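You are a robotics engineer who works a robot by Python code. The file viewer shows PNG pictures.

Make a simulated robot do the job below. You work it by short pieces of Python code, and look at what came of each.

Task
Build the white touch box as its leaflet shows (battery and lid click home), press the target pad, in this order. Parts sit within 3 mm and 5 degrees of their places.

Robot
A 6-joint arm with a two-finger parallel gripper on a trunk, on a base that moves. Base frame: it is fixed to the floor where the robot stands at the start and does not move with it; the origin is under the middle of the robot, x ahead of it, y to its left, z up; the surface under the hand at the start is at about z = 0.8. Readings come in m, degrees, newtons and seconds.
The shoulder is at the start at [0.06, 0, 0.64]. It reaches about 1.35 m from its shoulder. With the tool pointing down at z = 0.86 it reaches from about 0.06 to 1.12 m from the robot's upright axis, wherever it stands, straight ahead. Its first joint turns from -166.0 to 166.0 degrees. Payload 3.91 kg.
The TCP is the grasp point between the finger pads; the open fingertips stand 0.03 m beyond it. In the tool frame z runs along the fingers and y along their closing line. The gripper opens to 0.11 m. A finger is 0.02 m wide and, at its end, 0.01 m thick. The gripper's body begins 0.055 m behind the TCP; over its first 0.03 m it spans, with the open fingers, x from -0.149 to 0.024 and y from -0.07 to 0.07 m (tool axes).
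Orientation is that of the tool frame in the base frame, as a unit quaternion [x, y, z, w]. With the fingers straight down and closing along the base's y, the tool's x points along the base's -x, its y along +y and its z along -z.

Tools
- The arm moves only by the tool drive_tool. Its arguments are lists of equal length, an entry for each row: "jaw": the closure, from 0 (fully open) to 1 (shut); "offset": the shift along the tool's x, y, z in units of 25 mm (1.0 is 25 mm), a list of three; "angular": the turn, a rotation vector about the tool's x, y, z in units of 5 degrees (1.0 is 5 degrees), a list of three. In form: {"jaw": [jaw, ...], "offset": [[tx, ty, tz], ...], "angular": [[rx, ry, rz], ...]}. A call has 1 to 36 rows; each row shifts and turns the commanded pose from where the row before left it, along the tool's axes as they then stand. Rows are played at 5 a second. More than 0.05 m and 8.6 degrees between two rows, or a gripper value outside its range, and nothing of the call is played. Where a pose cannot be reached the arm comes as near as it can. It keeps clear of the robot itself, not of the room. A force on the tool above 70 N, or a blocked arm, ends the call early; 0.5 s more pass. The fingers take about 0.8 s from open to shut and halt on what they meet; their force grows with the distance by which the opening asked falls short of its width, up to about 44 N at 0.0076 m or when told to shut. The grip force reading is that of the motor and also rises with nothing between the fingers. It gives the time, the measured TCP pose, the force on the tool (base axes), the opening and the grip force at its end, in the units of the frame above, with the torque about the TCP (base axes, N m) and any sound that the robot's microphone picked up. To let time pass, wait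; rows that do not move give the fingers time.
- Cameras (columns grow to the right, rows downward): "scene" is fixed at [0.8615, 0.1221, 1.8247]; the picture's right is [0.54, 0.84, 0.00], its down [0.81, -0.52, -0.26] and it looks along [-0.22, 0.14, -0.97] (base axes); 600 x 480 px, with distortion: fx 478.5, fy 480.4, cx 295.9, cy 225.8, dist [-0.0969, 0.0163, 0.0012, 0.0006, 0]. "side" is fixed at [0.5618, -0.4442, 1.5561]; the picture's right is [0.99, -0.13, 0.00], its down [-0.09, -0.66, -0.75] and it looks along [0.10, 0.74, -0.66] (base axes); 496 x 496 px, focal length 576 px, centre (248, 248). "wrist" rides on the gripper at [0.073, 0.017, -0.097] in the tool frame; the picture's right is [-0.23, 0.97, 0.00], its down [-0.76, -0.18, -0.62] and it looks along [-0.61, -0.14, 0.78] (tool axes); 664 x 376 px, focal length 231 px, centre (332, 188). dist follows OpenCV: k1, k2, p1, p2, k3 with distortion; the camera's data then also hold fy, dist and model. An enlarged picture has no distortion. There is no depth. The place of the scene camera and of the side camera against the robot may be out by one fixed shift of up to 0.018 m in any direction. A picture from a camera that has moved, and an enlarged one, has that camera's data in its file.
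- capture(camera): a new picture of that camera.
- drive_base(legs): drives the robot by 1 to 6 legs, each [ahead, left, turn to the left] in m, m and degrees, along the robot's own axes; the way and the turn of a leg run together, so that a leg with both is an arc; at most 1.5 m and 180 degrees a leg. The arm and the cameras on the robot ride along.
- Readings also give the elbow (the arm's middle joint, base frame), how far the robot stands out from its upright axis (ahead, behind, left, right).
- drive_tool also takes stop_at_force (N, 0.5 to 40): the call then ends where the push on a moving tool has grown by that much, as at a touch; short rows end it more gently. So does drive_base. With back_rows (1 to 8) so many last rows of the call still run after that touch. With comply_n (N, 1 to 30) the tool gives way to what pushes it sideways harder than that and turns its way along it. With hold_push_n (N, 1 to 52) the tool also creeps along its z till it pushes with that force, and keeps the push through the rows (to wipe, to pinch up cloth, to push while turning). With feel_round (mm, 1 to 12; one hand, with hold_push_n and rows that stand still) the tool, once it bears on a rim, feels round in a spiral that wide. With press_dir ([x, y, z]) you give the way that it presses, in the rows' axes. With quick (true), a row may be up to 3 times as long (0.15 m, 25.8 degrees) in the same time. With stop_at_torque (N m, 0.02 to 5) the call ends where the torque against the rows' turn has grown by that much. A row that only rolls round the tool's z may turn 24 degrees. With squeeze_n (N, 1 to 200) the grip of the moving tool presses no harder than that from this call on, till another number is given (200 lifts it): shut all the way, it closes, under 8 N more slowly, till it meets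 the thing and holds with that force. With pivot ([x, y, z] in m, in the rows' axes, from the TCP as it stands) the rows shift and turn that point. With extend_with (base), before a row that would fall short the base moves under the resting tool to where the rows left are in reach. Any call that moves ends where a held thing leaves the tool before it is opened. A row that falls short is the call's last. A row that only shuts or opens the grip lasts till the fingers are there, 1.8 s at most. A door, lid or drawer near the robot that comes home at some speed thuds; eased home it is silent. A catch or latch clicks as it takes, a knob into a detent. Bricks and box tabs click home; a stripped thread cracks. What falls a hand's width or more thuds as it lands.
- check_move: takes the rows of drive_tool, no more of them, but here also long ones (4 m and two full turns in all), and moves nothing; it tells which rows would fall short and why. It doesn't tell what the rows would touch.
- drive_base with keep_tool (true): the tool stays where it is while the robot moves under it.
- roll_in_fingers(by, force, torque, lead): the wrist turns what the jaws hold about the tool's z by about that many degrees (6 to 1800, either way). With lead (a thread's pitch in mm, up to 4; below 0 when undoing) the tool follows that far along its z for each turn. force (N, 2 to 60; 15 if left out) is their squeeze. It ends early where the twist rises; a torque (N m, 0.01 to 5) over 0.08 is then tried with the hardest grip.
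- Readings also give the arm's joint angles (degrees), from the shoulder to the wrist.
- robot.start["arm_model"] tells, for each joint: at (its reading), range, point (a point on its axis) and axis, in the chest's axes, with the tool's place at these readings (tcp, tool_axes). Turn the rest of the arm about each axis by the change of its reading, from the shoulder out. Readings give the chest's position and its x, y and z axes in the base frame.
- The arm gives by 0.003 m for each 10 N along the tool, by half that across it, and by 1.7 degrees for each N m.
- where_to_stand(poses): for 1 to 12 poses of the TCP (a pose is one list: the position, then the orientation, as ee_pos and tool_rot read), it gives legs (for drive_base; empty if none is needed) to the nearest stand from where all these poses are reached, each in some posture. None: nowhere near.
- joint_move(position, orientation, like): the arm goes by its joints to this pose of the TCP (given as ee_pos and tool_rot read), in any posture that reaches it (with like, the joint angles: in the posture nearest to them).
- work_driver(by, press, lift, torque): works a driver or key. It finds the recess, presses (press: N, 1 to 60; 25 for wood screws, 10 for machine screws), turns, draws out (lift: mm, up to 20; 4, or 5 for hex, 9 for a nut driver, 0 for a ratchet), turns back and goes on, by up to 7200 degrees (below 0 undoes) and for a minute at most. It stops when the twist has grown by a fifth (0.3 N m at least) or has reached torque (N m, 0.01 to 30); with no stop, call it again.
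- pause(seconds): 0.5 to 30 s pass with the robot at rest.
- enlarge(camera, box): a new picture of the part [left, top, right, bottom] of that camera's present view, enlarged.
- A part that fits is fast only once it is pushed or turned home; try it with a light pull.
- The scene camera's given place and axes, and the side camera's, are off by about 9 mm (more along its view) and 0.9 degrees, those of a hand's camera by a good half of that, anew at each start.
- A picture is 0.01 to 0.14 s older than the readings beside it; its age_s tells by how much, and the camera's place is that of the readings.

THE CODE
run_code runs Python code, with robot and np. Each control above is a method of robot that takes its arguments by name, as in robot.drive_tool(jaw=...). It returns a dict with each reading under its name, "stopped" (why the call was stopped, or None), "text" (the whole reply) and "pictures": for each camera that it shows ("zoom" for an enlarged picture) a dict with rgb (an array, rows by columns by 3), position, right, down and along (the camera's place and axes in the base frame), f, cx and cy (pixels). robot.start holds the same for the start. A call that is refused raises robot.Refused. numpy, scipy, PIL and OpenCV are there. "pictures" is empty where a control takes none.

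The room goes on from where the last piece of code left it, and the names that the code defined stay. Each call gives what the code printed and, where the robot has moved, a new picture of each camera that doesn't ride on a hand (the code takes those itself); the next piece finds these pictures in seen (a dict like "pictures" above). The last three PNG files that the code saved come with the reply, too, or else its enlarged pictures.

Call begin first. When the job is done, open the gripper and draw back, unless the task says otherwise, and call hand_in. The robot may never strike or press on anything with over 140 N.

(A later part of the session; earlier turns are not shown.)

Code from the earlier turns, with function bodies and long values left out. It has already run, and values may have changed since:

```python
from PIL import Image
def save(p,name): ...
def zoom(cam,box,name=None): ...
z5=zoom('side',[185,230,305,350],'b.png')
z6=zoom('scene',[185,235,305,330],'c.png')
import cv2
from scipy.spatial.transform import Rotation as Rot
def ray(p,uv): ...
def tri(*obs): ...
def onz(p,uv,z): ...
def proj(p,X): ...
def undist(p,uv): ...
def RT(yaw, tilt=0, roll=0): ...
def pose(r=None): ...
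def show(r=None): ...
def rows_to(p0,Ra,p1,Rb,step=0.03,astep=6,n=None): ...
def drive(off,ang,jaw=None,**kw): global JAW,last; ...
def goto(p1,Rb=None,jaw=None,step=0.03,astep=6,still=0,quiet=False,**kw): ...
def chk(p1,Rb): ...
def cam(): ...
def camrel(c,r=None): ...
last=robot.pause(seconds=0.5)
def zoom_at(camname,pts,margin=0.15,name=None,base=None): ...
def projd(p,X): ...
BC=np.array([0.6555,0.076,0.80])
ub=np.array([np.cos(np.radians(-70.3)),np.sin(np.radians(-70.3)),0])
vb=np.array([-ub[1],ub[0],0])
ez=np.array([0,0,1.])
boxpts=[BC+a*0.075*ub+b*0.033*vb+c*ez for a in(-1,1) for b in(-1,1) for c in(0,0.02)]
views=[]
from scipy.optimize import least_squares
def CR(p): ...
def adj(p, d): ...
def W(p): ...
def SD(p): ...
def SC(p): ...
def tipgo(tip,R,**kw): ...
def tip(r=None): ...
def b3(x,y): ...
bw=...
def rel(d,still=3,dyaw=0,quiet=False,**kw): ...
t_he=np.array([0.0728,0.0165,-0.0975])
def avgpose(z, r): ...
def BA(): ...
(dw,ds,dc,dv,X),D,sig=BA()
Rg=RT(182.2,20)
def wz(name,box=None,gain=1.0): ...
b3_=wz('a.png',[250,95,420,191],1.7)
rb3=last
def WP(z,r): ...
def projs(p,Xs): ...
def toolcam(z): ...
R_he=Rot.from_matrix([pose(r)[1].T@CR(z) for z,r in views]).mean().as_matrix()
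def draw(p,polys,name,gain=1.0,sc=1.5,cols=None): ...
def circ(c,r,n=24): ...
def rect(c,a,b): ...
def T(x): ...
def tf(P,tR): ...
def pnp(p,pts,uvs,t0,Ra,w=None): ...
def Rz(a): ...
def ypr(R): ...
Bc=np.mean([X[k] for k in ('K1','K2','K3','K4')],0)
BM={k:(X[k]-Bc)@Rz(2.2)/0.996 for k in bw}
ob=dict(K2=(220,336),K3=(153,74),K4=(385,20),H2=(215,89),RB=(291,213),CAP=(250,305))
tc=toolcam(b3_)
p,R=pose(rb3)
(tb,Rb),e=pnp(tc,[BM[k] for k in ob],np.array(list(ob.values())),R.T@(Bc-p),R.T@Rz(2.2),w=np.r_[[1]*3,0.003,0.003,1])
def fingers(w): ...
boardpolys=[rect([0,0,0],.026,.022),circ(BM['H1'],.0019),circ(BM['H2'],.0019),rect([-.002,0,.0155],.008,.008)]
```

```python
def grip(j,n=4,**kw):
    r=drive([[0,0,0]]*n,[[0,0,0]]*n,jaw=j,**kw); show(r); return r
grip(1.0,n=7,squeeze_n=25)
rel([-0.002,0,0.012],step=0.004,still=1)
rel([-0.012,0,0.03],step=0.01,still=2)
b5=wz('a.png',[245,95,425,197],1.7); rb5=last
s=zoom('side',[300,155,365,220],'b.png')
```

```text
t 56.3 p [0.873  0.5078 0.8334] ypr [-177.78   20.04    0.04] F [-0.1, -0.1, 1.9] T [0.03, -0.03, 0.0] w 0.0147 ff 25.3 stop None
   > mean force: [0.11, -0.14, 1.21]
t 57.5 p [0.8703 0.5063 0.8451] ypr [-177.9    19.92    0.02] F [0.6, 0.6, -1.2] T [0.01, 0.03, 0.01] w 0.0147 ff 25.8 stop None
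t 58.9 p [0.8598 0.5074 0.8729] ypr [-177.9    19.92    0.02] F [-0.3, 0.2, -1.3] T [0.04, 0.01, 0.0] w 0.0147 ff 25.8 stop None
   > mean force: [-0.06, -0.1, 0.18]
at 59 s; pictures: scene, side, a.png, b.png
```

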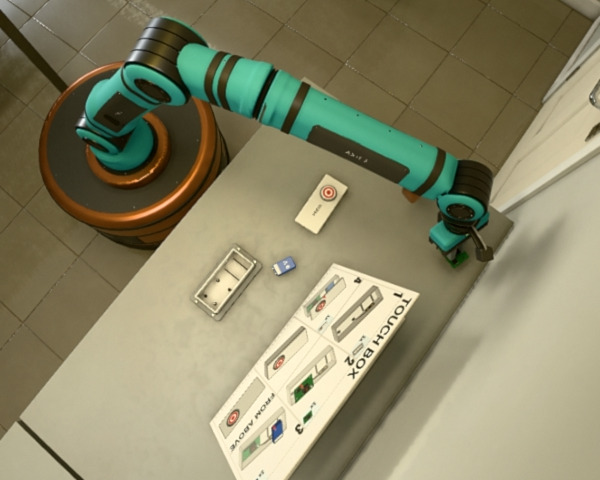

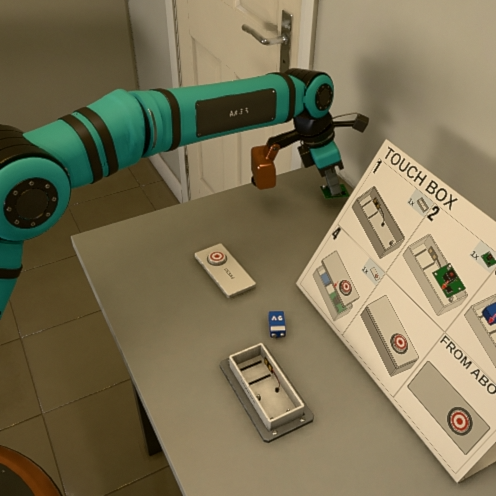

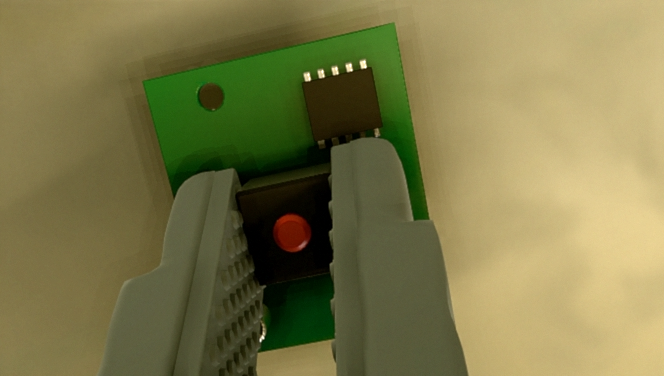

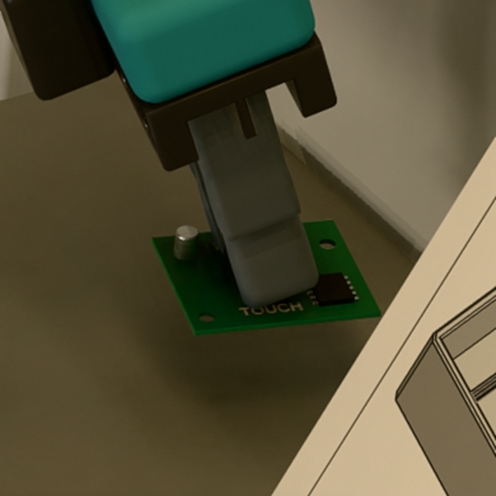

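```python
tipgo([0.70,0.49,0.92],Rg,step=0.025)
Ri=RT(109.7,20)
tipgo([0.62,0.25,0.92],RT(140,20),step=0.025,astep=5)
O=BC+0.0063*ub-0.005*vb; O[2]=0.80
RB_=Rz(-70.3)
tgt=O+0.0295*ub
tipgo([tgt[0],tgt[1],0.92],Ri,step=0.025,astep=5)
tipgo([tgt[0],tgt[1],0.865],Ri,step=0.015,still=3)
h1=wz('a.png',[190,60,490,230],1.3); rh1=last
h1b=wz('b.png',[245,85,425,187],1.3)
s=zoom('side',[210,325,320,445],'c.png')
```

```text
t 61.1 p [0.6882 0.4869 0.948 ] ypr [-177.8    20.04   -0.08] F [0.6, -0.1, -0.2] T [0.0, 0.01, -0.02] w 0.0147 ff 26.6 stop None
t 63.6 p [0.6133 0.2598 0.9518] ypr [140.06  19.99  -0.28] F [0.4, 0.2, 0.0] T [-0.03, -0.04, -0.01] w 0.0147 ff 25.6 stop None
t 66.5 p [0.6576 0.051  0.9476] ypr [109.68  20.01  -0.  ] F [0.4, -0.8, -1.0] T [-0.03, -0.04, 0.0] w 0.0147 ff 26.3 stop None
t 68.0 p [0.6607 0.0496 0.8936] ypr [109.68  20.01  -0.  ] F [0.6, -0.2, -0.3] T [0.01, 0.0, -0.01] w 0.0147 ff 25.5 stop None
   > mean force: [-0.17, -0.18, -0.38]
at 68 s; pictures: scene, side, a.png, b.png, c.png
```

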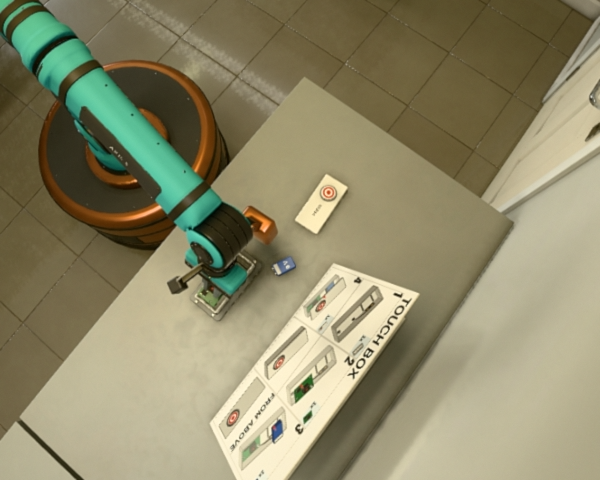

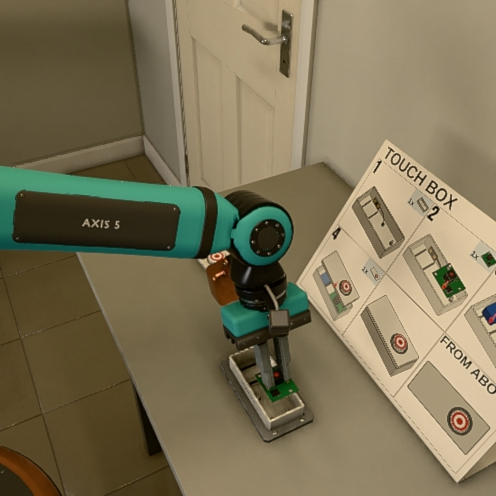

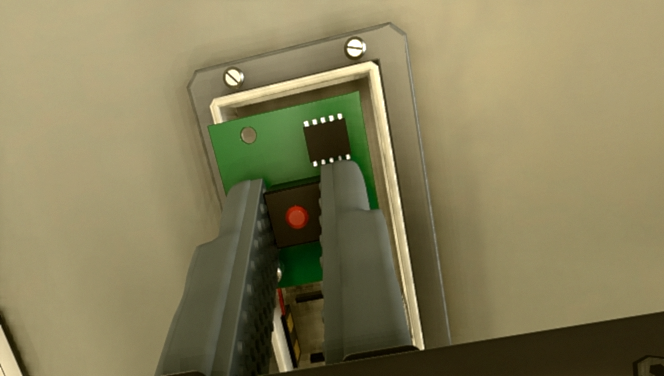

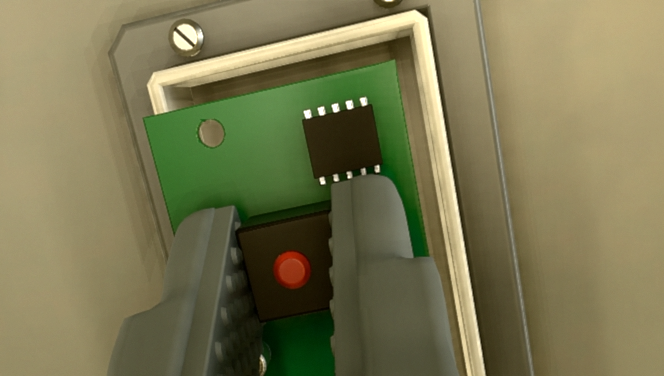

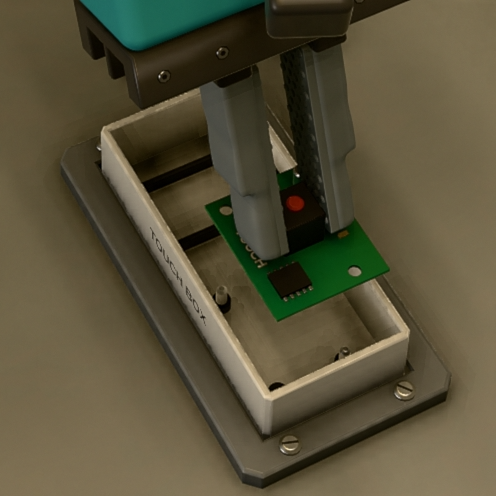

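```python
# box model in the box frame (origin on the table under its middle)
BX={k:(X[k]-O)@RB_ for k in ('S1','S2','S3','S4','P1','P2','Q1','Q2','C1','C2','C3','C4')}
for k in BX: print(k,(BX[k]*1000).round(2))
def joint(wobs,sobs,r,tb0,Rb0,verbose=True):
    """wobs: list of (zoom, boxpts, boardpts); sobs likewise for side. Returns board pose in the box frame."""
    p,R=pose(r); z0=wobs[0][0]
    t0=p+R@tb0; Ra=R@Rb0
    def f(x,det=False):
        pb=(t0+x[:3],Rot.from_rotvec(x[3:6]).as_matrix()@Ra); out=[]
        for z,bo,pa in wobs:
            q=W(adj(avgpose(z,r),x[6:12]))
            for k,uv in bo.items(): out+=list(proj(q,X[k])-uv)
            for k,uv in pa.items(): out+=list(proj(q,tf(PM[k],pb))-uv)
        for z,bo,pa in sobs:
            q=SD(z); sh=x[12:14]
            for k,uv in bo.items(): out+=list(proj(q,X[k])+sh-uv)
            for k,uv in pa.items(): out+=list(proj(q,tf(PM[k],pb))+sh-uv)
        if det: return pb,np.array(out)
        return np.r_[out,x[6:9]/0.0012,x[9:12]/0.002,x[12:14]/2,x[:3]/0.003,x[3:6]/0.03]
    s=least_squares(f,np.zeros(14),x_scale=np.r_[[0.001]*12,1,1],loss='soft_l1',f_scale=1.5)
    pb,e=f(s.x,True); sg=np.sqrt(np.diag(np.linalg.inv(s.jac.T@s.jac)))
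    if verbose:
        print('res',e.round(1)); print('cam shift',s.x[6:12]*1000,s.x[12:])
        print('part in box mm',((pb[0]-O)@RB_*1000).round(2),'ypr',ypr(RB_.T@pb[1]),'sig',(sg[:3]*1000).round(2),np.degrees(sg[3:6]).round(2))
    return pb
PM=BM
Rb0=Ri.T@RB_; tb0=np.array([0,0,0.03])+Ri.T@(RB_@np.array([0.0002,0,-0.0048]))
pb=joint([(h1,dict(S4=(233,76.5),S3=(355,47),C4=(376,65),C3=(213,104)),dict(K3=(208,125),K4=(359,92),H2=(248,135),RB=(297,217))),
 (h1b,dict(S4=(185.5,36.5)),dict(K3=(143,118),K4=(395,60),H2=(211,133),RB=(291,270)))],
 [(s,dict(P1=(221,288),P2=(345,350),S3=(290,443),S4=(404,390)),dict(K1=(205,206),K4=(276,319),K3=(389,268),H1=(226,210),H2=(355,271),RB=(295,203)))],rh1,tb0,Rb0)
print('target', (BX['P1']-np.array(BM['H1']))*1000,(BX['P2']-np.array(BM['H2']))*1000)
```

```text
S1 [-71.74 -22.82  10.15]
S2 [-71.94  22.98  10.61]
S3 [ 71.8  -23.31  10.11]
S4 [72.14 22.63 10.23]
P1 [  9.02 -15.86  14.01]
P2 [50.83 10.88 14.17]
Q1 [ 9.01 15.98  6.74]
Q2 [ 50.87 -16.11   6.41]
C1 [-63.27 -26.72  29.7 ]
C2 [-62.89  27.71  28.81]
C3 [63.17 27.48 29.18]
C4 [ 63.21 -26.89  29.56]
res [ 0.1 -0.   0.3  0.2 -4.6  0.7  1.3 -0.  -0.5  0.6 -0.4 -0.7  0.4  0.2 -0.3  0.6  0.1 -1.2 -0.1 -0.8 -0.2 -0.   0.1  0.2  0.6  0.4  0.9  1.4 -0.3
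 -1.  -0.8  0.   0.  -1.  -0.4 -0.5  0.4  0.9  0.6  1.5  0.5 -0.4 -0.7 -0.2 -0.2 -0.2]
cam shift [0.7915 0.1067 0.2059 0.675  0.2335 0.3239] [0.1197 0.266 ]
part in box mm [29.71  1.36 60.53] ypr [-0.47 -0.21 -0.27] sig [0.18 0.19 0.48] [0.57 0.47 0.23]
target [30.0174  0.138  14.0137] [29.8259 -0.1179 14.1749]
at 68 s; pictures: none, as the robot has not moved
```

```python
def relw(d,rv=(0,0,0),about=None,still=3,step=0.01,quiet=False,**kw):
    """world shift d, and world rotation vector rv (deg) about a world point"""
    p,R=pose(); dR=Rot.from_rotvec(rv,degrees=True).as_matrix(); d=np.array(d,float)
    a=p if about is None else np.array(about)
    p1=a+dR@(p-a)+d
    n=int(max(1,np.ceil(np.linalg.norm(p1-p)/step),np.ceil(np.linalg.norm(rv)/5)))
    off,ang=rows_to(p,R,p1,dR@R,n=n)
    r=drive(off+[[0,0,0]]*still,ang+[[0,0,0]]*still,**kw)
    if not quiet: show(r)
    return r
p,R=pose(rh1); tb0=R.T@(pb[0]-p); Rb0=R.T@pb[1]
relw(0.0002*ub-0.00135*vb-0.02*ez,rv=(0,0,0.4),about=pb[0],still=1)
relw(-0.021*ez,step=0.003,stop_at_force=3)
h2=wz('a.png',[255,70,375,138],1.3); rh2=last
h2b=wz('b.png',[245,75,425,177],1.3)
s=zoom('side',[235,355,315,445],'c.png')
```

```text
t 69.4 p [0.6588 0.0488 0.8721] ypr [110.1   20.1    0.01] F [0.0, 0.9, -0.8] T [0.02, 0.01, 0.01] w 0.0147 ff 26.4 stop None
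t 71.8 p [0.6599 0.0494 0.8509] ypr [110.1   20.1    0.01] F [-0.7, 1.1, -0.1] T [-0.01, 0.02, 0.0] w 0.0147 ff 25.9 stop None
   > mean force: [-0.36, 0.34, -0.16]
at 72 s; pictures: scene, side, a.png, b.png, c.png
```

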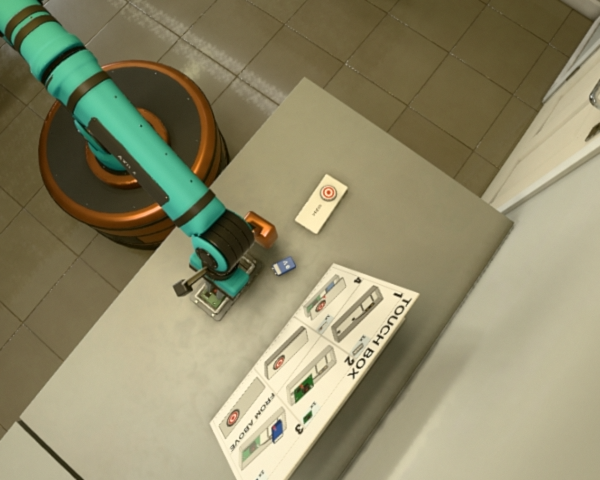

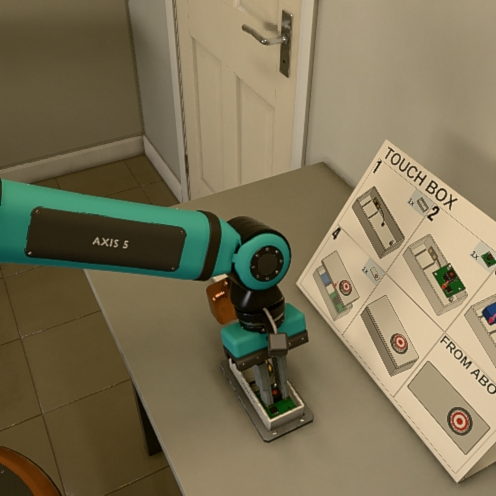

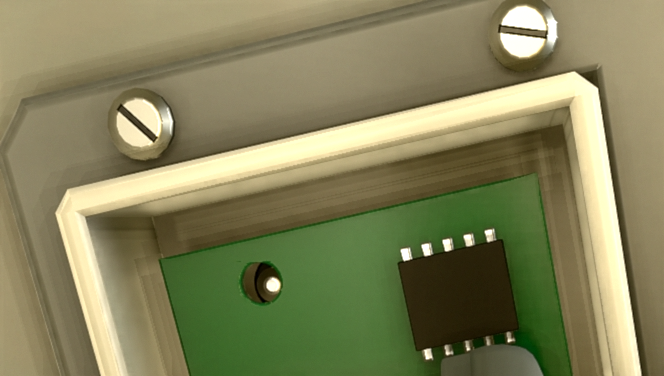

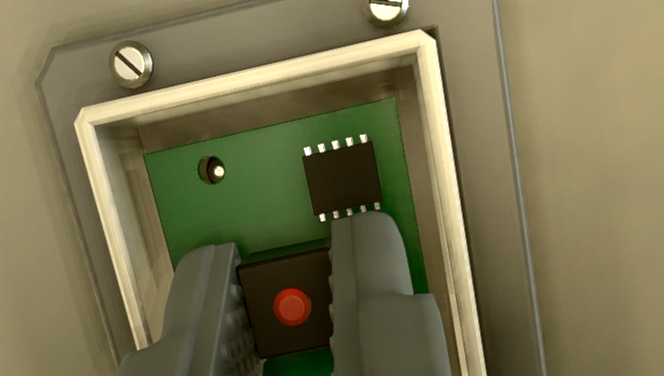

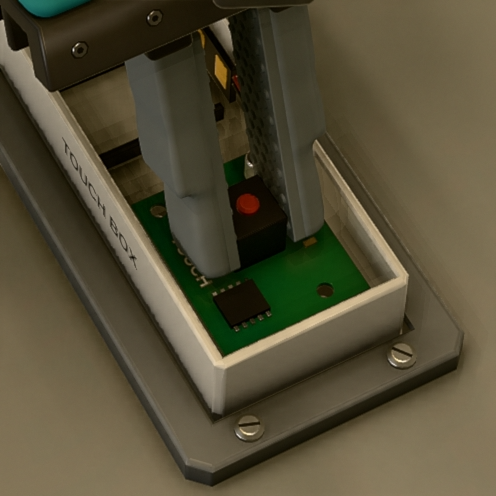

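```python
pb=joint([(h2,dict(S4=(138.5,122.5),S3=(522.5,33),P2=(272,285)),dict(K3=(159,260),K4=(537,173.5),H2=(261,283))),
 (h2b,dict(S4=(130,63),P2=(218,171)),dict(K3=(144,154),K4=(396,97),H2=(211,170),RB=(292,307)))],
 [(s,dict(S3=(249,426),S4=(403,354)),dict(K1=(132,205),H1=(158,212),H2=(325,290),RB=(248,203)))],rh2,tb0,Rb0)
print((tf(BM['H1'],pb)-X['P1'])@RB_*1000,(tf(BM['H2'],pb)-X['P2'])@RB_*1000)
```

```text
res [ 0.5 -0.7 -0.2 -0.3 -0.1  0.7  0.3 -0.7  0.  -0.2  0.6  0.2 -0.4 -0.3  0.2  1.  -0.9  0.3 -1.1  0.   0.3  0.3  0.2  0.5  0.2 -0.1 -0.8 -0.2 -0.9
  0.4  1.4 -1.3  0.2  0.4 -0.2  0.2]
cam shift [ 0.6094  0.5022 -1.3388  0.3047  0.2204 -0.1563] [1.4078 0.8732]
part in box mm [30.4  -0.11 19.62] ypr [ 0.06 -0.29 -0.23] sig [0.12 0.09 0.38] [0.57 0.41 0.17]
[ 0.4027 -0.2755  5.5627] [0.5644 0.0264 5.5038]
at 72 s; pictures: none, as the robot has not moved
```

```python
relw(-0.0004*ub+0.0001*vb-0.002*ez,still=2)
relw(-0.013*ez,step=0.001,stop_at_force=4,still=0); print(tip())
last=robot.pause(seconds=0.6); show()
h2=wz('a.png',[255,70,375,138],1.3); rh2=last
h2b=wz('b.png',[245,75,425,177],1.3)
s=zoom('side',[235,355,315,445],'c.png')
```

```text
t 72.5 p [0.6595 0.0491 0.8506] ypr [110.1   20.1    0.01] F [-0.3, -0.2, 0.5] T [-0.03, 0.04, -0.01] w 0.0147 ff 26.1 stop None
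   > mean force: [0.25, 0.0, -0.37]
t 74.1 p [0.6585 0.0491 0.8477] ypr [110.1   20.1    0.01] F [0.2, 0.0, 0.9] T [-0.04, -0.05, -0.07] w 0.0147 ff 25.6 stop stopped in row 5: the force on the tool changed by as much as was asked; the commanded pose now lies on the row's line, as far along as the tool got
[0.662  0.0394 0.8195]
t 74.7 p [0.6585 0.0492 0.8477] ypr [110.1   20.1    0.01] F [0.5, -0.1, 1.9] T [0.0, -0.02, 0.01] w 0.0147 ff 25.7 stop None
   > mean force: [0.46, -0.21, 1.23]
at 75 s; pictures: scene, side, a.png, b.png, c.png
```

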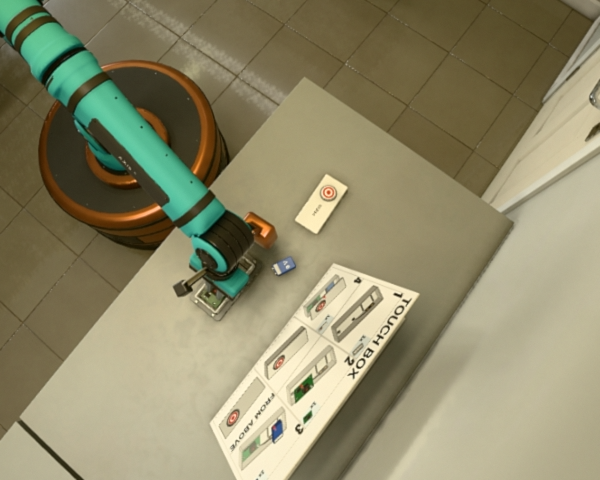

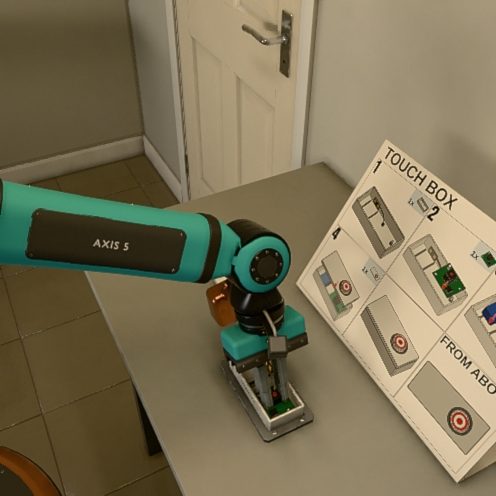

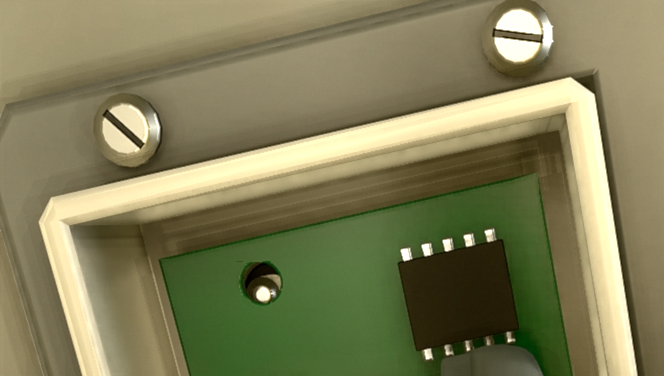

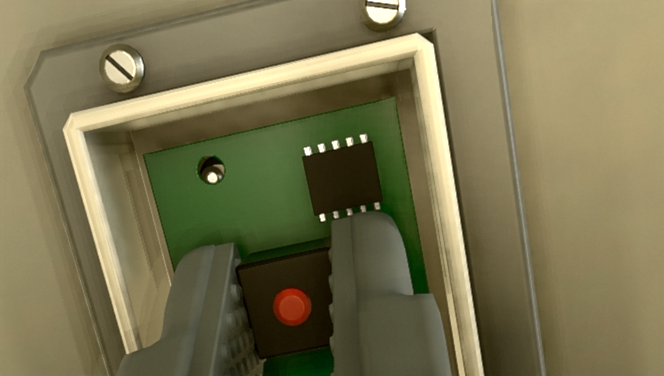

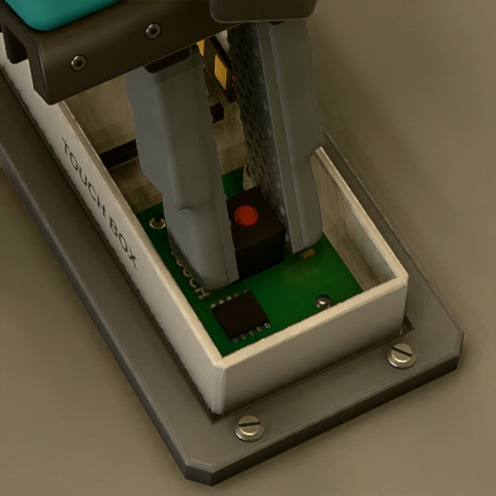

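```python
pb=joint([(h2,dict(S4=(123.5,129),S3=(517.5,37),P2=(263,294)),dict(K3=(159,260),K4=(537,173.5),H2=(261,283))),
 (h2b,dict(S4=(120,67),P2=(212,177)),dict(K3=(144,154),K4=(396,97),H2=(211,170),RB=(292,307)))],
 [(s,dict(S3=(249,426),S4=(403,354)),dict(H1=(157,223),H2=(323,302),RB=(246,215)))],rh2,tb0,Rb0)
e1=(tf(BM['H1'],pb)-X['P1'])@RB_;e2=(tf(BM['H2'],pb)-X['P2'])@RB_; print(e1*1000,e2*1000)
e=(e1+e2)/2
relw(-e[0]*ub-e[1]*vb+0.0005*ez,still=4)
h2=wz('a.png',[255,70,375,138],1.3); rh2=last
s=zoom('side',[235,355,315,445],'c.png')
```

```text
res [ 1.9 -1.3 -0.4 -0.4 -1.5  1.2  0.4 -0.6 -0.  -0.3  0.7  0.2  0.5 -0.4 -0.8  1.3 -0.9  0.4 -1.1 -0.   0.4  0.3  0.3  0.5 -0.2  0.1 -1.2 -0.   0.8
 -0.6  0.2  0.2 -0.1  0.1]
cam shift [ 0.2565 -1.183  -0.3403  0.714   0.2355  0.472 ] [1.0331 0.996 ]
part in box mm [31.15 -0.83 15.68] ypr [ 0.07 -0.35 -0.22] sig [0.12 0.09 0.4 ] [0.61 0.43 0.18]
[ 1.1481 -0.9931  1.6047] [ 1.3076 -0.6878  1.5933]
t 75.7 p [0.661  0.0509 0.8481] ypr [110.1   20.1    0.01] F [0.5, 0.5, 0.4] T [-0.01, 0.01, -0.02] w 0.0147 ff 26.2 stop None
   > mean force: [-0.12, -0.06, -0.01]
at 76 s; pictures: scene, side, a.png, c.png
```

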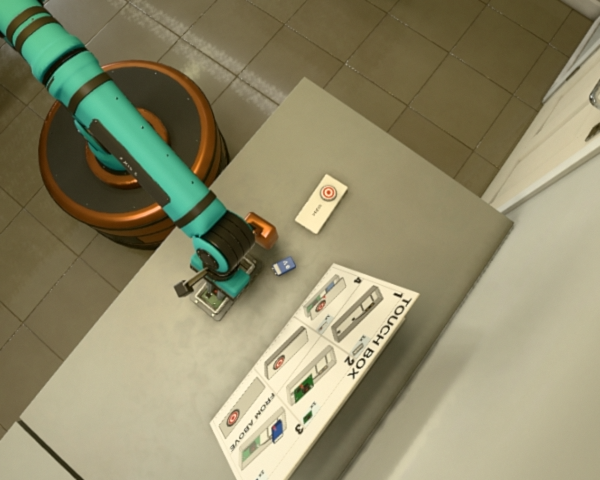

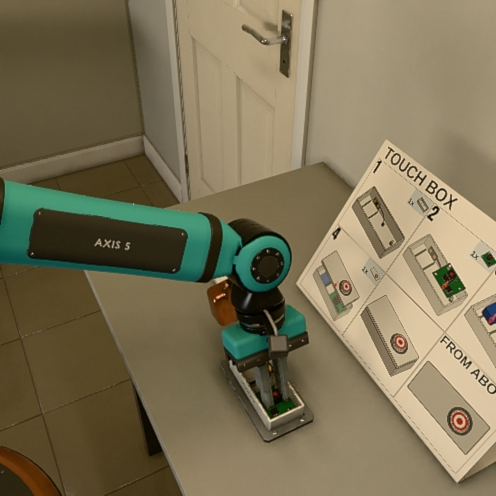

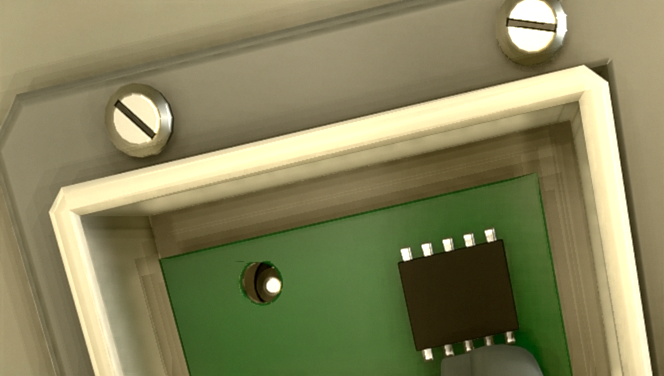

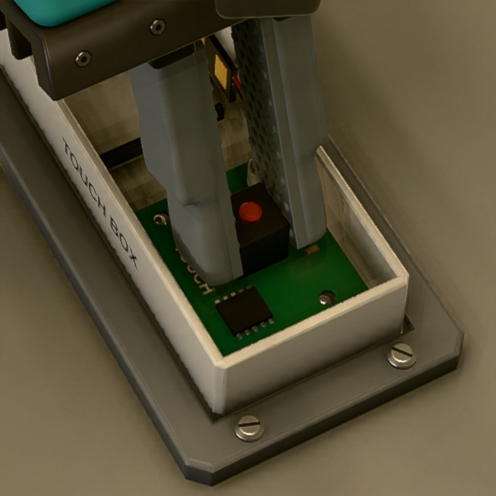

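```python
relw(-0.010*ez-0.0002*vb,step=0.001,stop_at_force=4,still=0); print(tip())
last=robot.pause(seconds=0.6); show()
h2=wz('a.png',[255,70,375,138],1.3); rh2=last
s=zoom('side',[235,355,315,445],'c.png')
```

```text
t 78.3 p [0.6602 0.0501 0.8405] ypr [110.11  20.01   0.07] F [-1.7, 0.6, 1.8] T [0.07, 0.05, -0.03] w 0.0147 ff 25.3 stop stopped in row 10: the force on the tool changed by as much as was asked; the commanded pose now lies on the row's line, as far along as the tool got
[0.6637 0.0404 0.8123]
t 78.9 p [0.6602 0.05   0.8405] ypr [110.11  20.01   0.07] F [-0.9, 1.9, 0.2] T [0.02, 0.05, -0.02] w 0.0147 ff 26.2 stop None
   > mean force: [-1.27, 1.08, 0.91]
at 79 s; pictures: scene, side, a.png, c.png
```

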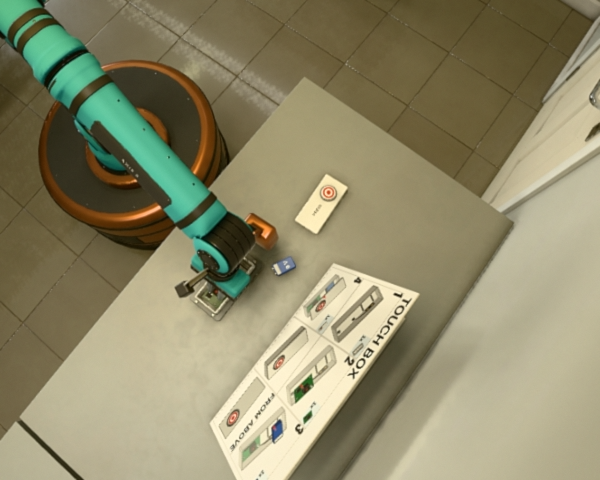

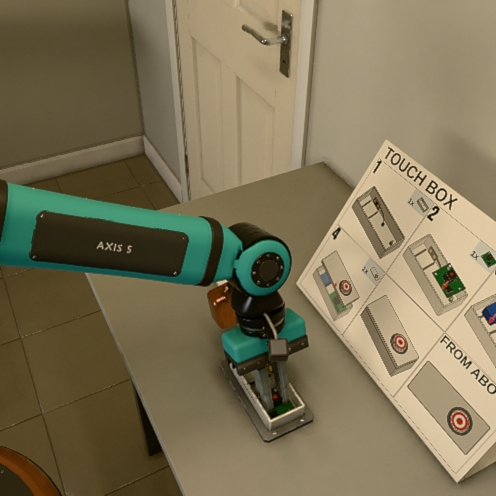

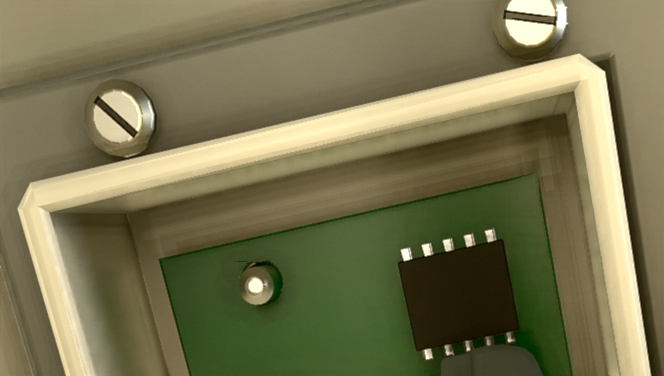

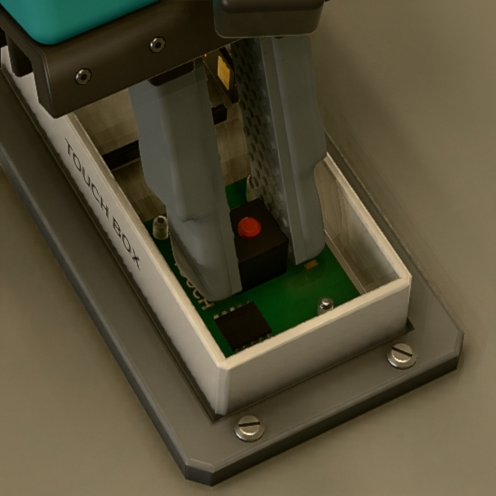

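```python
relw(-0.001*ez,still=4); print(tip())
relw(0.0008*ez,still=2)
grip(0.823,n=5)
relw(0.03*ez,step=0.003,stop_at_force=5,still=0)
relw(0.06*ez,step=0.02,still=2)
grip(0.3,n=3)
z=zoom_at('wrist',boxpts,0.0,'a.png')
s=zoom('side',[210,335,320,445],'c.png')
```

```text
t 80.0 p [0.66   0.0506 0.8405] ypr [110.02  20.     0.06] F [-0.4, -0.4, 1.0] T [-0.02, 0.02, -0.06] w 0.0147 ff 25.6 stop None
   > mean force: [-0.4, -1.01, 0.75]
[0.6635 0.041  0.8123]
t 81.1 p [0.6604 0.0514 0.842 ] ypr [110.1   20.35  -0.03] F [-0.6, -1.3, -0.6] T [-0.06, 0.01, -0.02] w 0.0147 ff 26.1 stop None
   > mean force: [-0.61, -0.34, -0.51]
t 82.4 p [0.6608 0.0509 0.8418] ypr [110.1   20.35  -0.03] F [-0.4, 0.0, 0.1] T [0.0, -0.02, -0.01] w 0.0198 ff 0.2 stop None
   > mean force: [0.18, -0.32, 0.14]
t 85.1 p [0.6602 0.0501 0.8702] ypr [110.1   20.35  -0.03] F [0.2, -0.1, -0.1] T [0.02, -0.04, -0.02] w 0.0198 ff 0.1 stop None
t 86.2 p [0.6601 0.049  0.9319] ypr [110.1   20.35  -0.03] F [-0.4, -0.3, 0.8] T [0.01, -0.01, 0.02] w 0.0198 ff 0.0 stop None
   > mean force: [-0.93, 0.08, 0.33]
t 87.7 p [0.6603 0.0488 0.9322] ypr [110.08  20.29  -0.13] F [-0.5, -0.3, -0.6] T [-0.02, -0.04, 0.02] w 0.0775 ff 0.1 stop None
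   > mean force: [0.23, 0.21, 0.06]
at 88 s; pictures: scene, side, a.png, c.png
```

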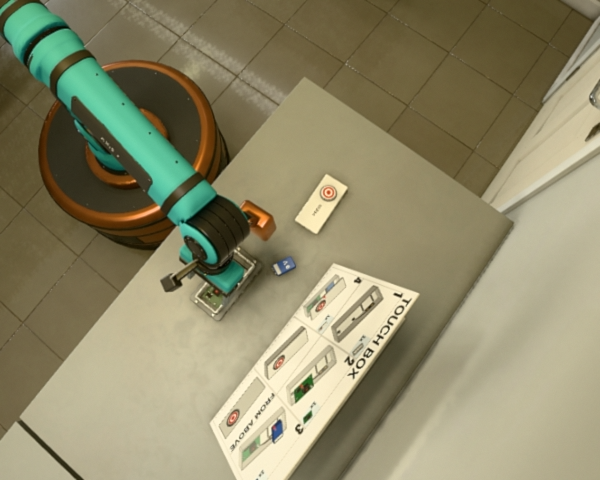

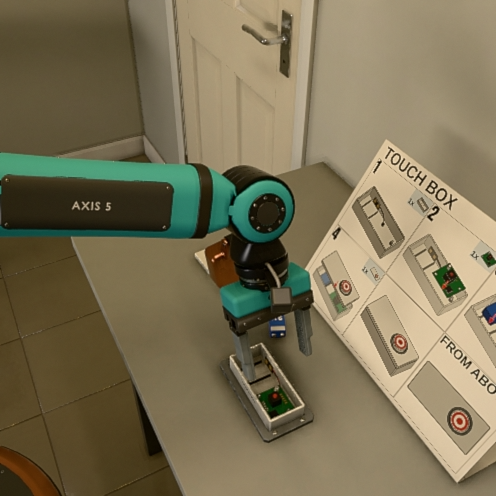

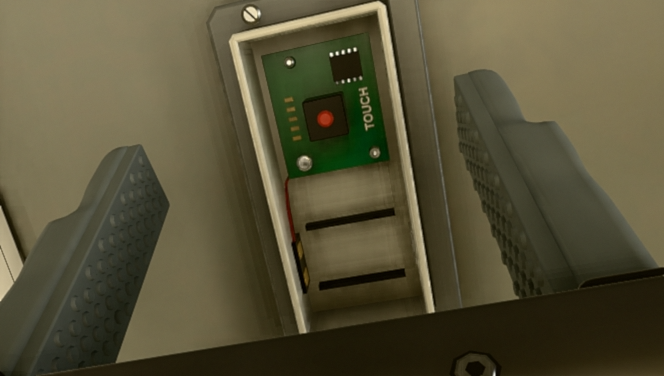

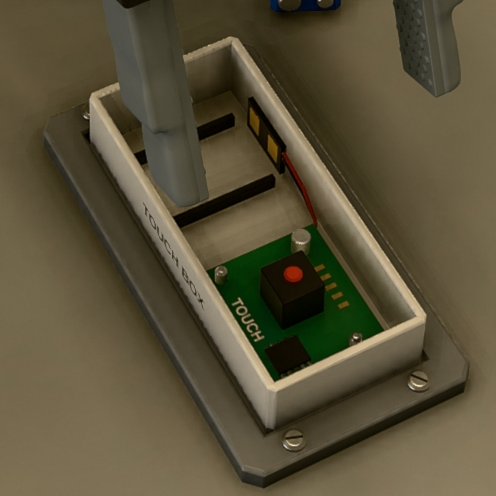

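```python
zc=WP(z,last)
for k,a,b in [('RB',(325,118),(293,273)),('CAP',(304,163),(301,237)),('P1',(375,153),(221,269)),('P2',(290,62),(356,337))]:
    x,e=tri((zc,a),(SD(s),b)); print(k,((x-O)@RB_*1000).round(1),e)
def B2W(p): return O+RB_@np.array(p,float)
bay=[B2W([a,b,c]) for a in(-0.066,-0.015) for b in(-.029,.029) for c in(0.003,0.03)]
bv=[]
for yaw,off in [(19.7,0.005),(-70.3,0.02),(-140,0.0)]:
    R=RT(yaw); c=B2W([-0.04,0,0.075])+R[:,0]*(-0.005+off*0)
    if not bv: tipgo(c+[0,0,0.03],R,jaw=0.0,astep=8)
    tipgo(c,R,astep=8,still=2)
    bv.append((zoom_at('wrist',bay,0.0,'bay%d.png'%len(bv)),last))
```

```text
RB [28.4  0.4 26.8] [0.0002658118432464118, 0.00026581184324614475]
CAP [10.9 13.7 15.6] [0.00031365026970118994, 0.000313650269701332]
P1 [  9.3 -15.8  15.2] [0.00034545615683770337, 0.0003454561568377562]
P2 [51.3 11.  13.7] [0.0005813786326066171, 0.0005813786326069174]
t 90.6 p [0.6427 0.1091 0.9334] ypr [19.56  0.34  0.06] F [-0.4, 0.9, -0.2] T [0.02, 0.02, 0.01] w 0.1101 ff 0.1 stop None
t 91.4 p [0.6452 0.1079 0.9064] ypr [19.45 -0.23 -0.04] F [0.1, 0.5, 0.3] T [0.01, 0.01, 0.0] w 0.1101 ff 0.1 stop None
   > mean force: [0.49, 0.23, -0.53]
t 94.3 p [0.6409 0.1004 0.9053] ypr [-70.21  -0.03   0.16] F [0.9, 0.3, 0.2] T [0.02, 0.03, 0.02] w 0.1101 ff 0.0 stop None
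   > mean force: [0.15, -0.2, 0.2]
t 96.7 p [0.6355 0.1028 0.9045] ypr [-140.01   -0.18   -0.19] F [-0.5, 0.5, 0.5] T [0.01, 0.0, 0.02] w 0.1101 ff 0.1 stop None
   > mean force: [-0.07, 0.01, 0.57]
at 97 s; pictures: scene, side, bay0.png, bay1.png, bay2.png
```

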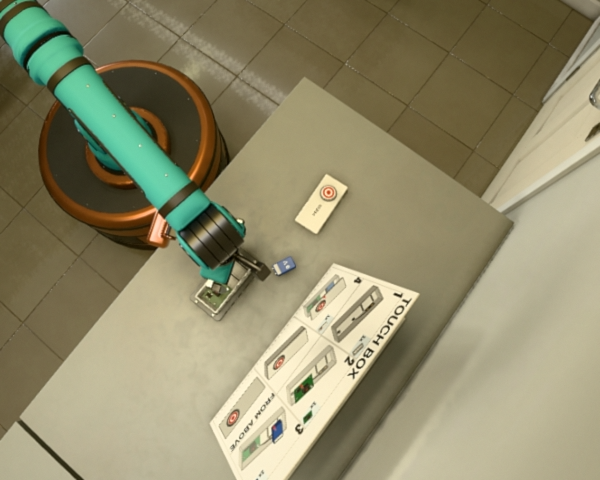

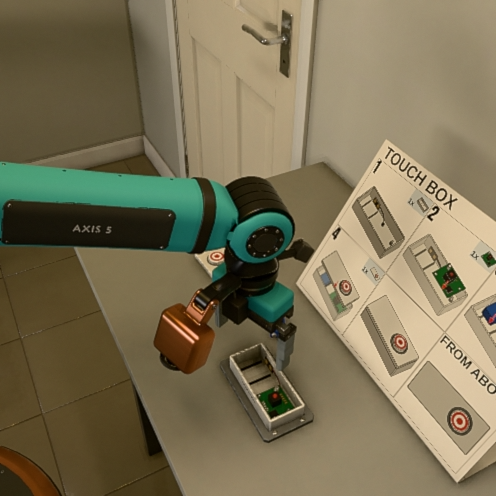

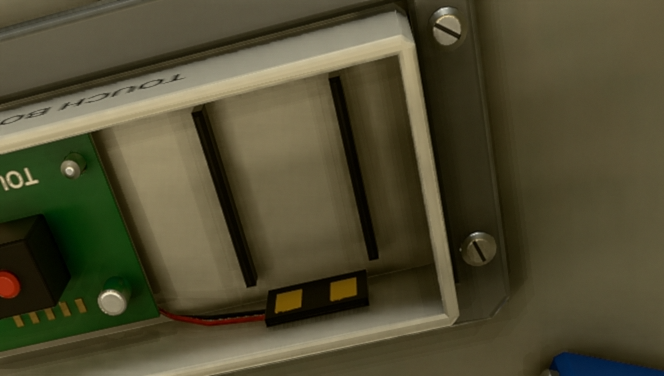

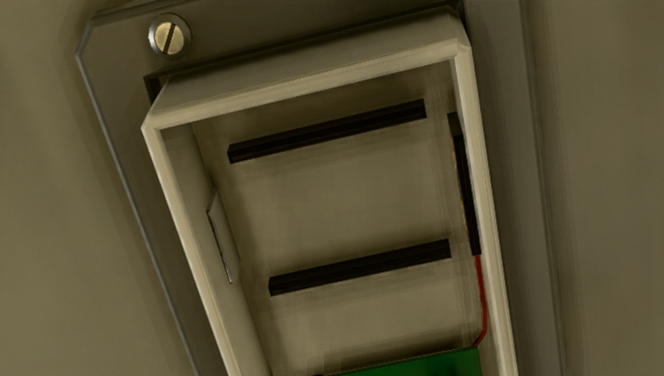

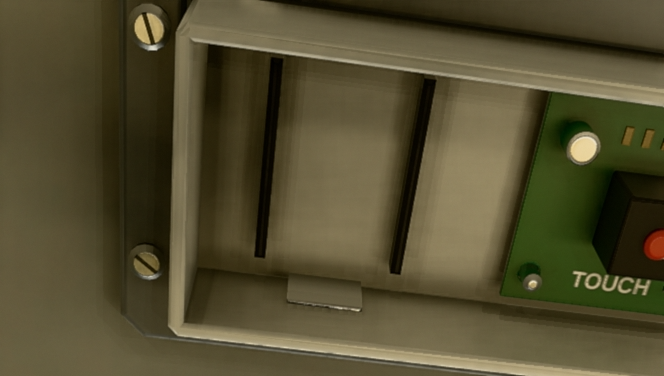

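```python
def miniBA(vs,anns,known,verbose=True):
    names=sorted({k for a in anns for k in a}-set(known))
    V=[avgpose(*v) if isinstance(v,tuple) else v for v in vs]; isw=[isinstance(v,tuple) for v in vs]
    def cams(x): return [W(adj(V[i],x[6*i:6*i+6])) if isw[i] else adj(V[i],x[6*i:6*i+6]) for i in range(len(V))]
    C=cams(np.zeros(6*len(V)))
    X0=[tri(*[(C[i],a[n]) for i,a in enumerate(anns) if n in a])[0] for n in names]
    def f(x):
        C=cams(x); P=dict(known); P.update(zip(names,x[6*len(V):].reshape(-1,3)))
        out=[proj(C[i],P[n])-uv for i,a in enumerate(anns) for n,uv in a.items()]
        pr=np.concatenate([np.r_[[0.0008]*3,[0.0015]*3] if w else np.r_[[0.0004]*3,[0.0002]*3] for w in isw])
        return np.r_[np.ravel(out),x[:6*len(V)]/pr]
    s=least_squares(f,np.r_[np.zeros(6*len(V)),np.ravel(X0)],x_scale=0.001,loss='soft_l1',f_scale=1.5)
    if verbose: print('rms',np.sqrt(np.mean(s.fun**2)),'max',np.abs(s.fun).max())
    return dict(zip(names,s.x[6*len(V):].reshape(-1,3))),cams(s.x)
an=[dict(S1=(447,27),S2=(477,250),p1=(71,171),cap=(111,302),ctA=(265,326),ctB=(369,305),rAf=(251,287),rAn=(196,112),rBf=(375,260),rBn=(333,77),c2=(452,319),c1=(406,48),k2=(159,317)),
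dict(S1=(167,38),rBn=(230,162),rBf=(426,117),rAn=(271,294),rAf=(451,256),ctB=(459,136),ctA=(477,255),spB=(207,211),spA=(229,283),c1=(152,123),c2=(462,49),k2=(479,347)),
dict(S2=(149,27),S1=(145,263),p1=(532,285),cap=(583,148),rBf=(275,58),rBn=(259,257),rAf=(430,79),rAn=(396,274),spB=(287,303),spA=(361,311),c1=(176,328),c2=(185,34),k1=(500,295))]
an[2].pop('k1')
P,Cb=miniBA(bv,an,{k:X[k] for k in('S1','S2')})
for k in P: print(k,((P[k]-O)@RB_*1000).round(1))
batc=np.array([0.692,0.190,0.808])
bat=[batc+[a*0.017,b*0.028,c] for a in(-1,1) for b in(-1,1) for c in(-0.008,0.009)]
tv=[]
for yaw in [-140,-96]:
    R=RT(yaw); tipgo(np.array([batc[0],batc[1],0.875])-R[:,0]*0.0,R,astep=8,still=2)
    tv.append((zoom_at('wrist',bat,0.1,'bat%d.png'%len(tv)),last))
```

```text
rms 0.8904052367575681 max 3.949609199641145
c1 [-63.1 -25.7  31.3]
c2 [-62.8  27.9  31.6]
cap [11.  13.7 16.8]
ctA [-22.   25.6  20.2]
ctB [-45.8  25.7  20.8]
k2 [ 4.2 23.1  9.1]
p1 [  8.5 -15.3  15.6]
rAf [-19.2  20.5  10.1]
rAn [-19.2 -18.9   9.9]
rBf [-48.3  20.6  10.4]
rBn [-48.1 -18.9   9.7]
spA [-25.9 -25.4  15.8]
spB [-41.7 -24.8  17. ]
t 98.1 p [0.6937 0.1937 0.9027] ypr [-139.87   -0.25    0.03] F [-0.3, 0.1, 0.0] T [0.02, -0.02, -0.02] w 0.1101 ff 0.0 stop None
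   > mean force: [0.37, 0.81, 0.44]
t 99.9 p [0.69   0.1862 0.9067] ypr [-95.84   0.02   0.32] F [-0.9, -0.1, -0.2] T [0.01, -0.01, 0.02] w 0.1101 ff 0.0 stop None
   > mean force: [0.14, 0.16, 0.15]
at 100 s; pictures: scene, side, bat0.png, bat1.png
```

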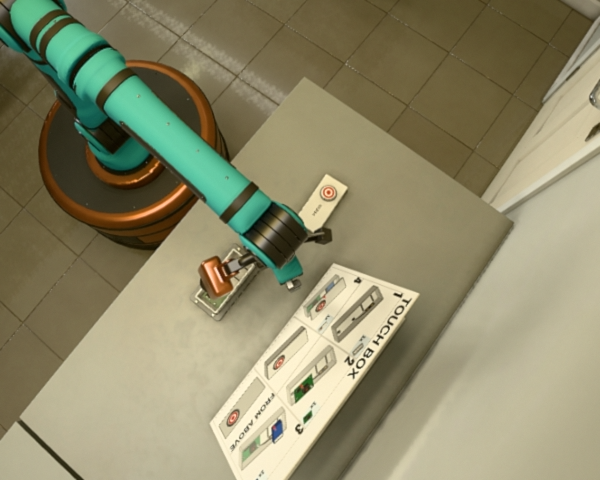

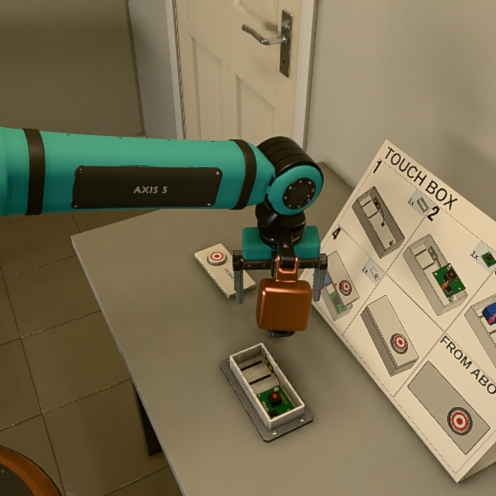

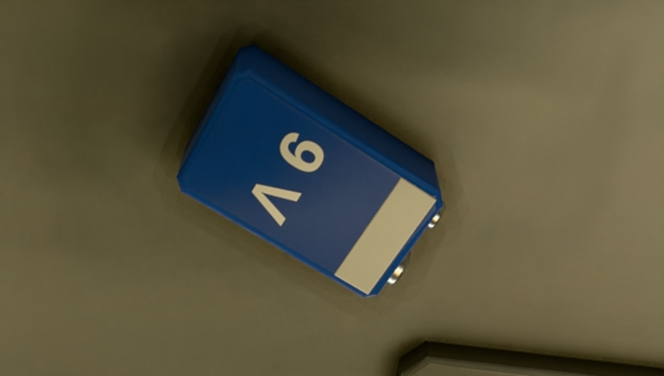

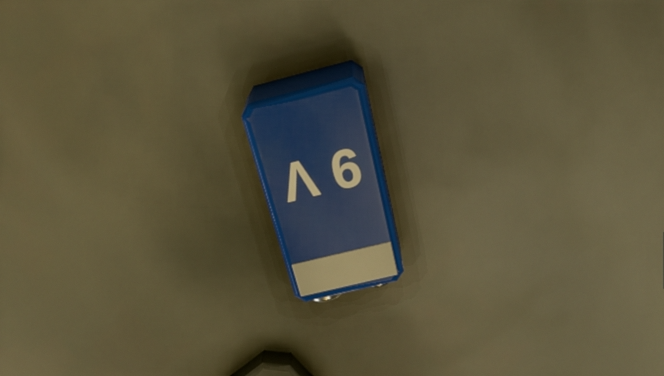

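```python
def onplane(p,uv,n,d):
    o,v=ray(p,uv); n=np.array(n,float); return o+v*(d-o@n)/(v@n)
tc=toolcam(b3_)
for uv in [(473,221),(503,221),(524,290),(553,373),(455,150),(466,185),(94,294),(53,312),(32,372),(120,212)]:
    print(uv,onplane(tc,uv,[1,0,0],0.0095)*1000)
an=[dict(a=(401,178),b=(436,200),c=(367,294),d=(334,275)),dict(a=(390,242),b=(397,273),c=(301,295),d=(292,265)),
    dict(a=(413,398),b=(415,413),c=(355,414),d=(355,399)),dict(a=(483,189),b=(467,198),c=(444,153),d=(460,144))]
PB,Ct=miniBA([tv[0],tv[1],SD(z5),SC(z6)],an,{})
for k in PB: print(k,PB[k])
d=(PB['a']+PB['b']-PB['c']-PB['d']); byaw=np.degrees(np.arctan2(d[1],d[0]))-90; print('terminal dir',byaw)
Rbat=Rz(byaw); bc=np.mean(list(PB.values()),0); zt=bc[2]
print([((PB[k]-bc)@Rbat*1000).round(1) for k in PB])
for uv in [(251,112),(255,107),(349,86),(357,90)]: print('top face',uv,((onz(Ct[1],uv,zt)-bc)@Rbat*1000).round(1))
for uv in [(242,117),(365,84),(403,272),(296,298)]: print('shoulder',uv,((onz(Ct[1],uv,zt-0.0015)-bc)@Rbat*1000).round(1))
for k in('B1','B2'): print(k,((X[k]-bc)@Rbat*1000).round(1))
def big(z,box,name,k=3,gain=1.8):
    im=cv2.resize(z['rgb'][box[1]:box[3],box[0]:box[2]],None,fx=k,fy=k,interpolation=cv2.INTER_CUBIC); Image.fromarray(np.clip(im*gain,0,255).astype('uint8')).save(name)
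big(tv[0][0],[160,30,470,320],'a.png'); big(tv[1][0],[200,40,450,320],'b.png')
```

```text
(473, 221) [ 9.5    25.7144  1.1332]
(503, 221) [ 9.5    29.2998 -0.3303]
(524, 290) [  9.5     29.0991 -15.8981]
(553, 373) [  9.5     29.2566 -30.8012]
(455, 150) [ 9.5    25.9678 21.9169]
(466, 185) [ 9.5    26.1092 10.8621]
(94, 294) [  9.5    -25.9975   2.1458]
(53, 312) [  9.5    -31.3774  -0.3614]
(32, 372) [  9.5    -30.9867 -13.3961]
(120, 212) [  9.5    -26.3708  25.2366]
rms 0.44975235950047326 max 1.6167872285865315
a [0.703  0.1778 0.8181]
b [0.7023 0.17   0.818 ]
c [0.6796 0.1723 0.8182]
d [0.6804 0.18   0.8185]
terminal dir -95.71376331760054
[array([-3.9, 11.3, -0.1]), array([ 3.9, 11.4, -0.2]), array([  3.9, -11.4,  -0. ]), array([ -3.9, -11.4,   0.2])]
top face (251, 112) [-37.3 -10.8   0. ]
top face (255, 107) [-38.   -9.7   0. ]
top face (349, 86) [-37.5   9.7   0. ]
top face (357, 90) [-36.4  11.1   0. ]
shoulder (242, 117) [-36.4 -13.1  -1.5]
shoulder (365, 84) [-36.8  12.9  -1.5]
shoulder (403, 272) [ 4.5 12.7 -1.5]
shoulder (296, 298) [  5.  -12.9  -1.5]
B1 [ 8.1 -7.2 -8.9]
B2 [ 8.1  6.2 -9.1]
at 100 s; pictures: a.png, b.png
```

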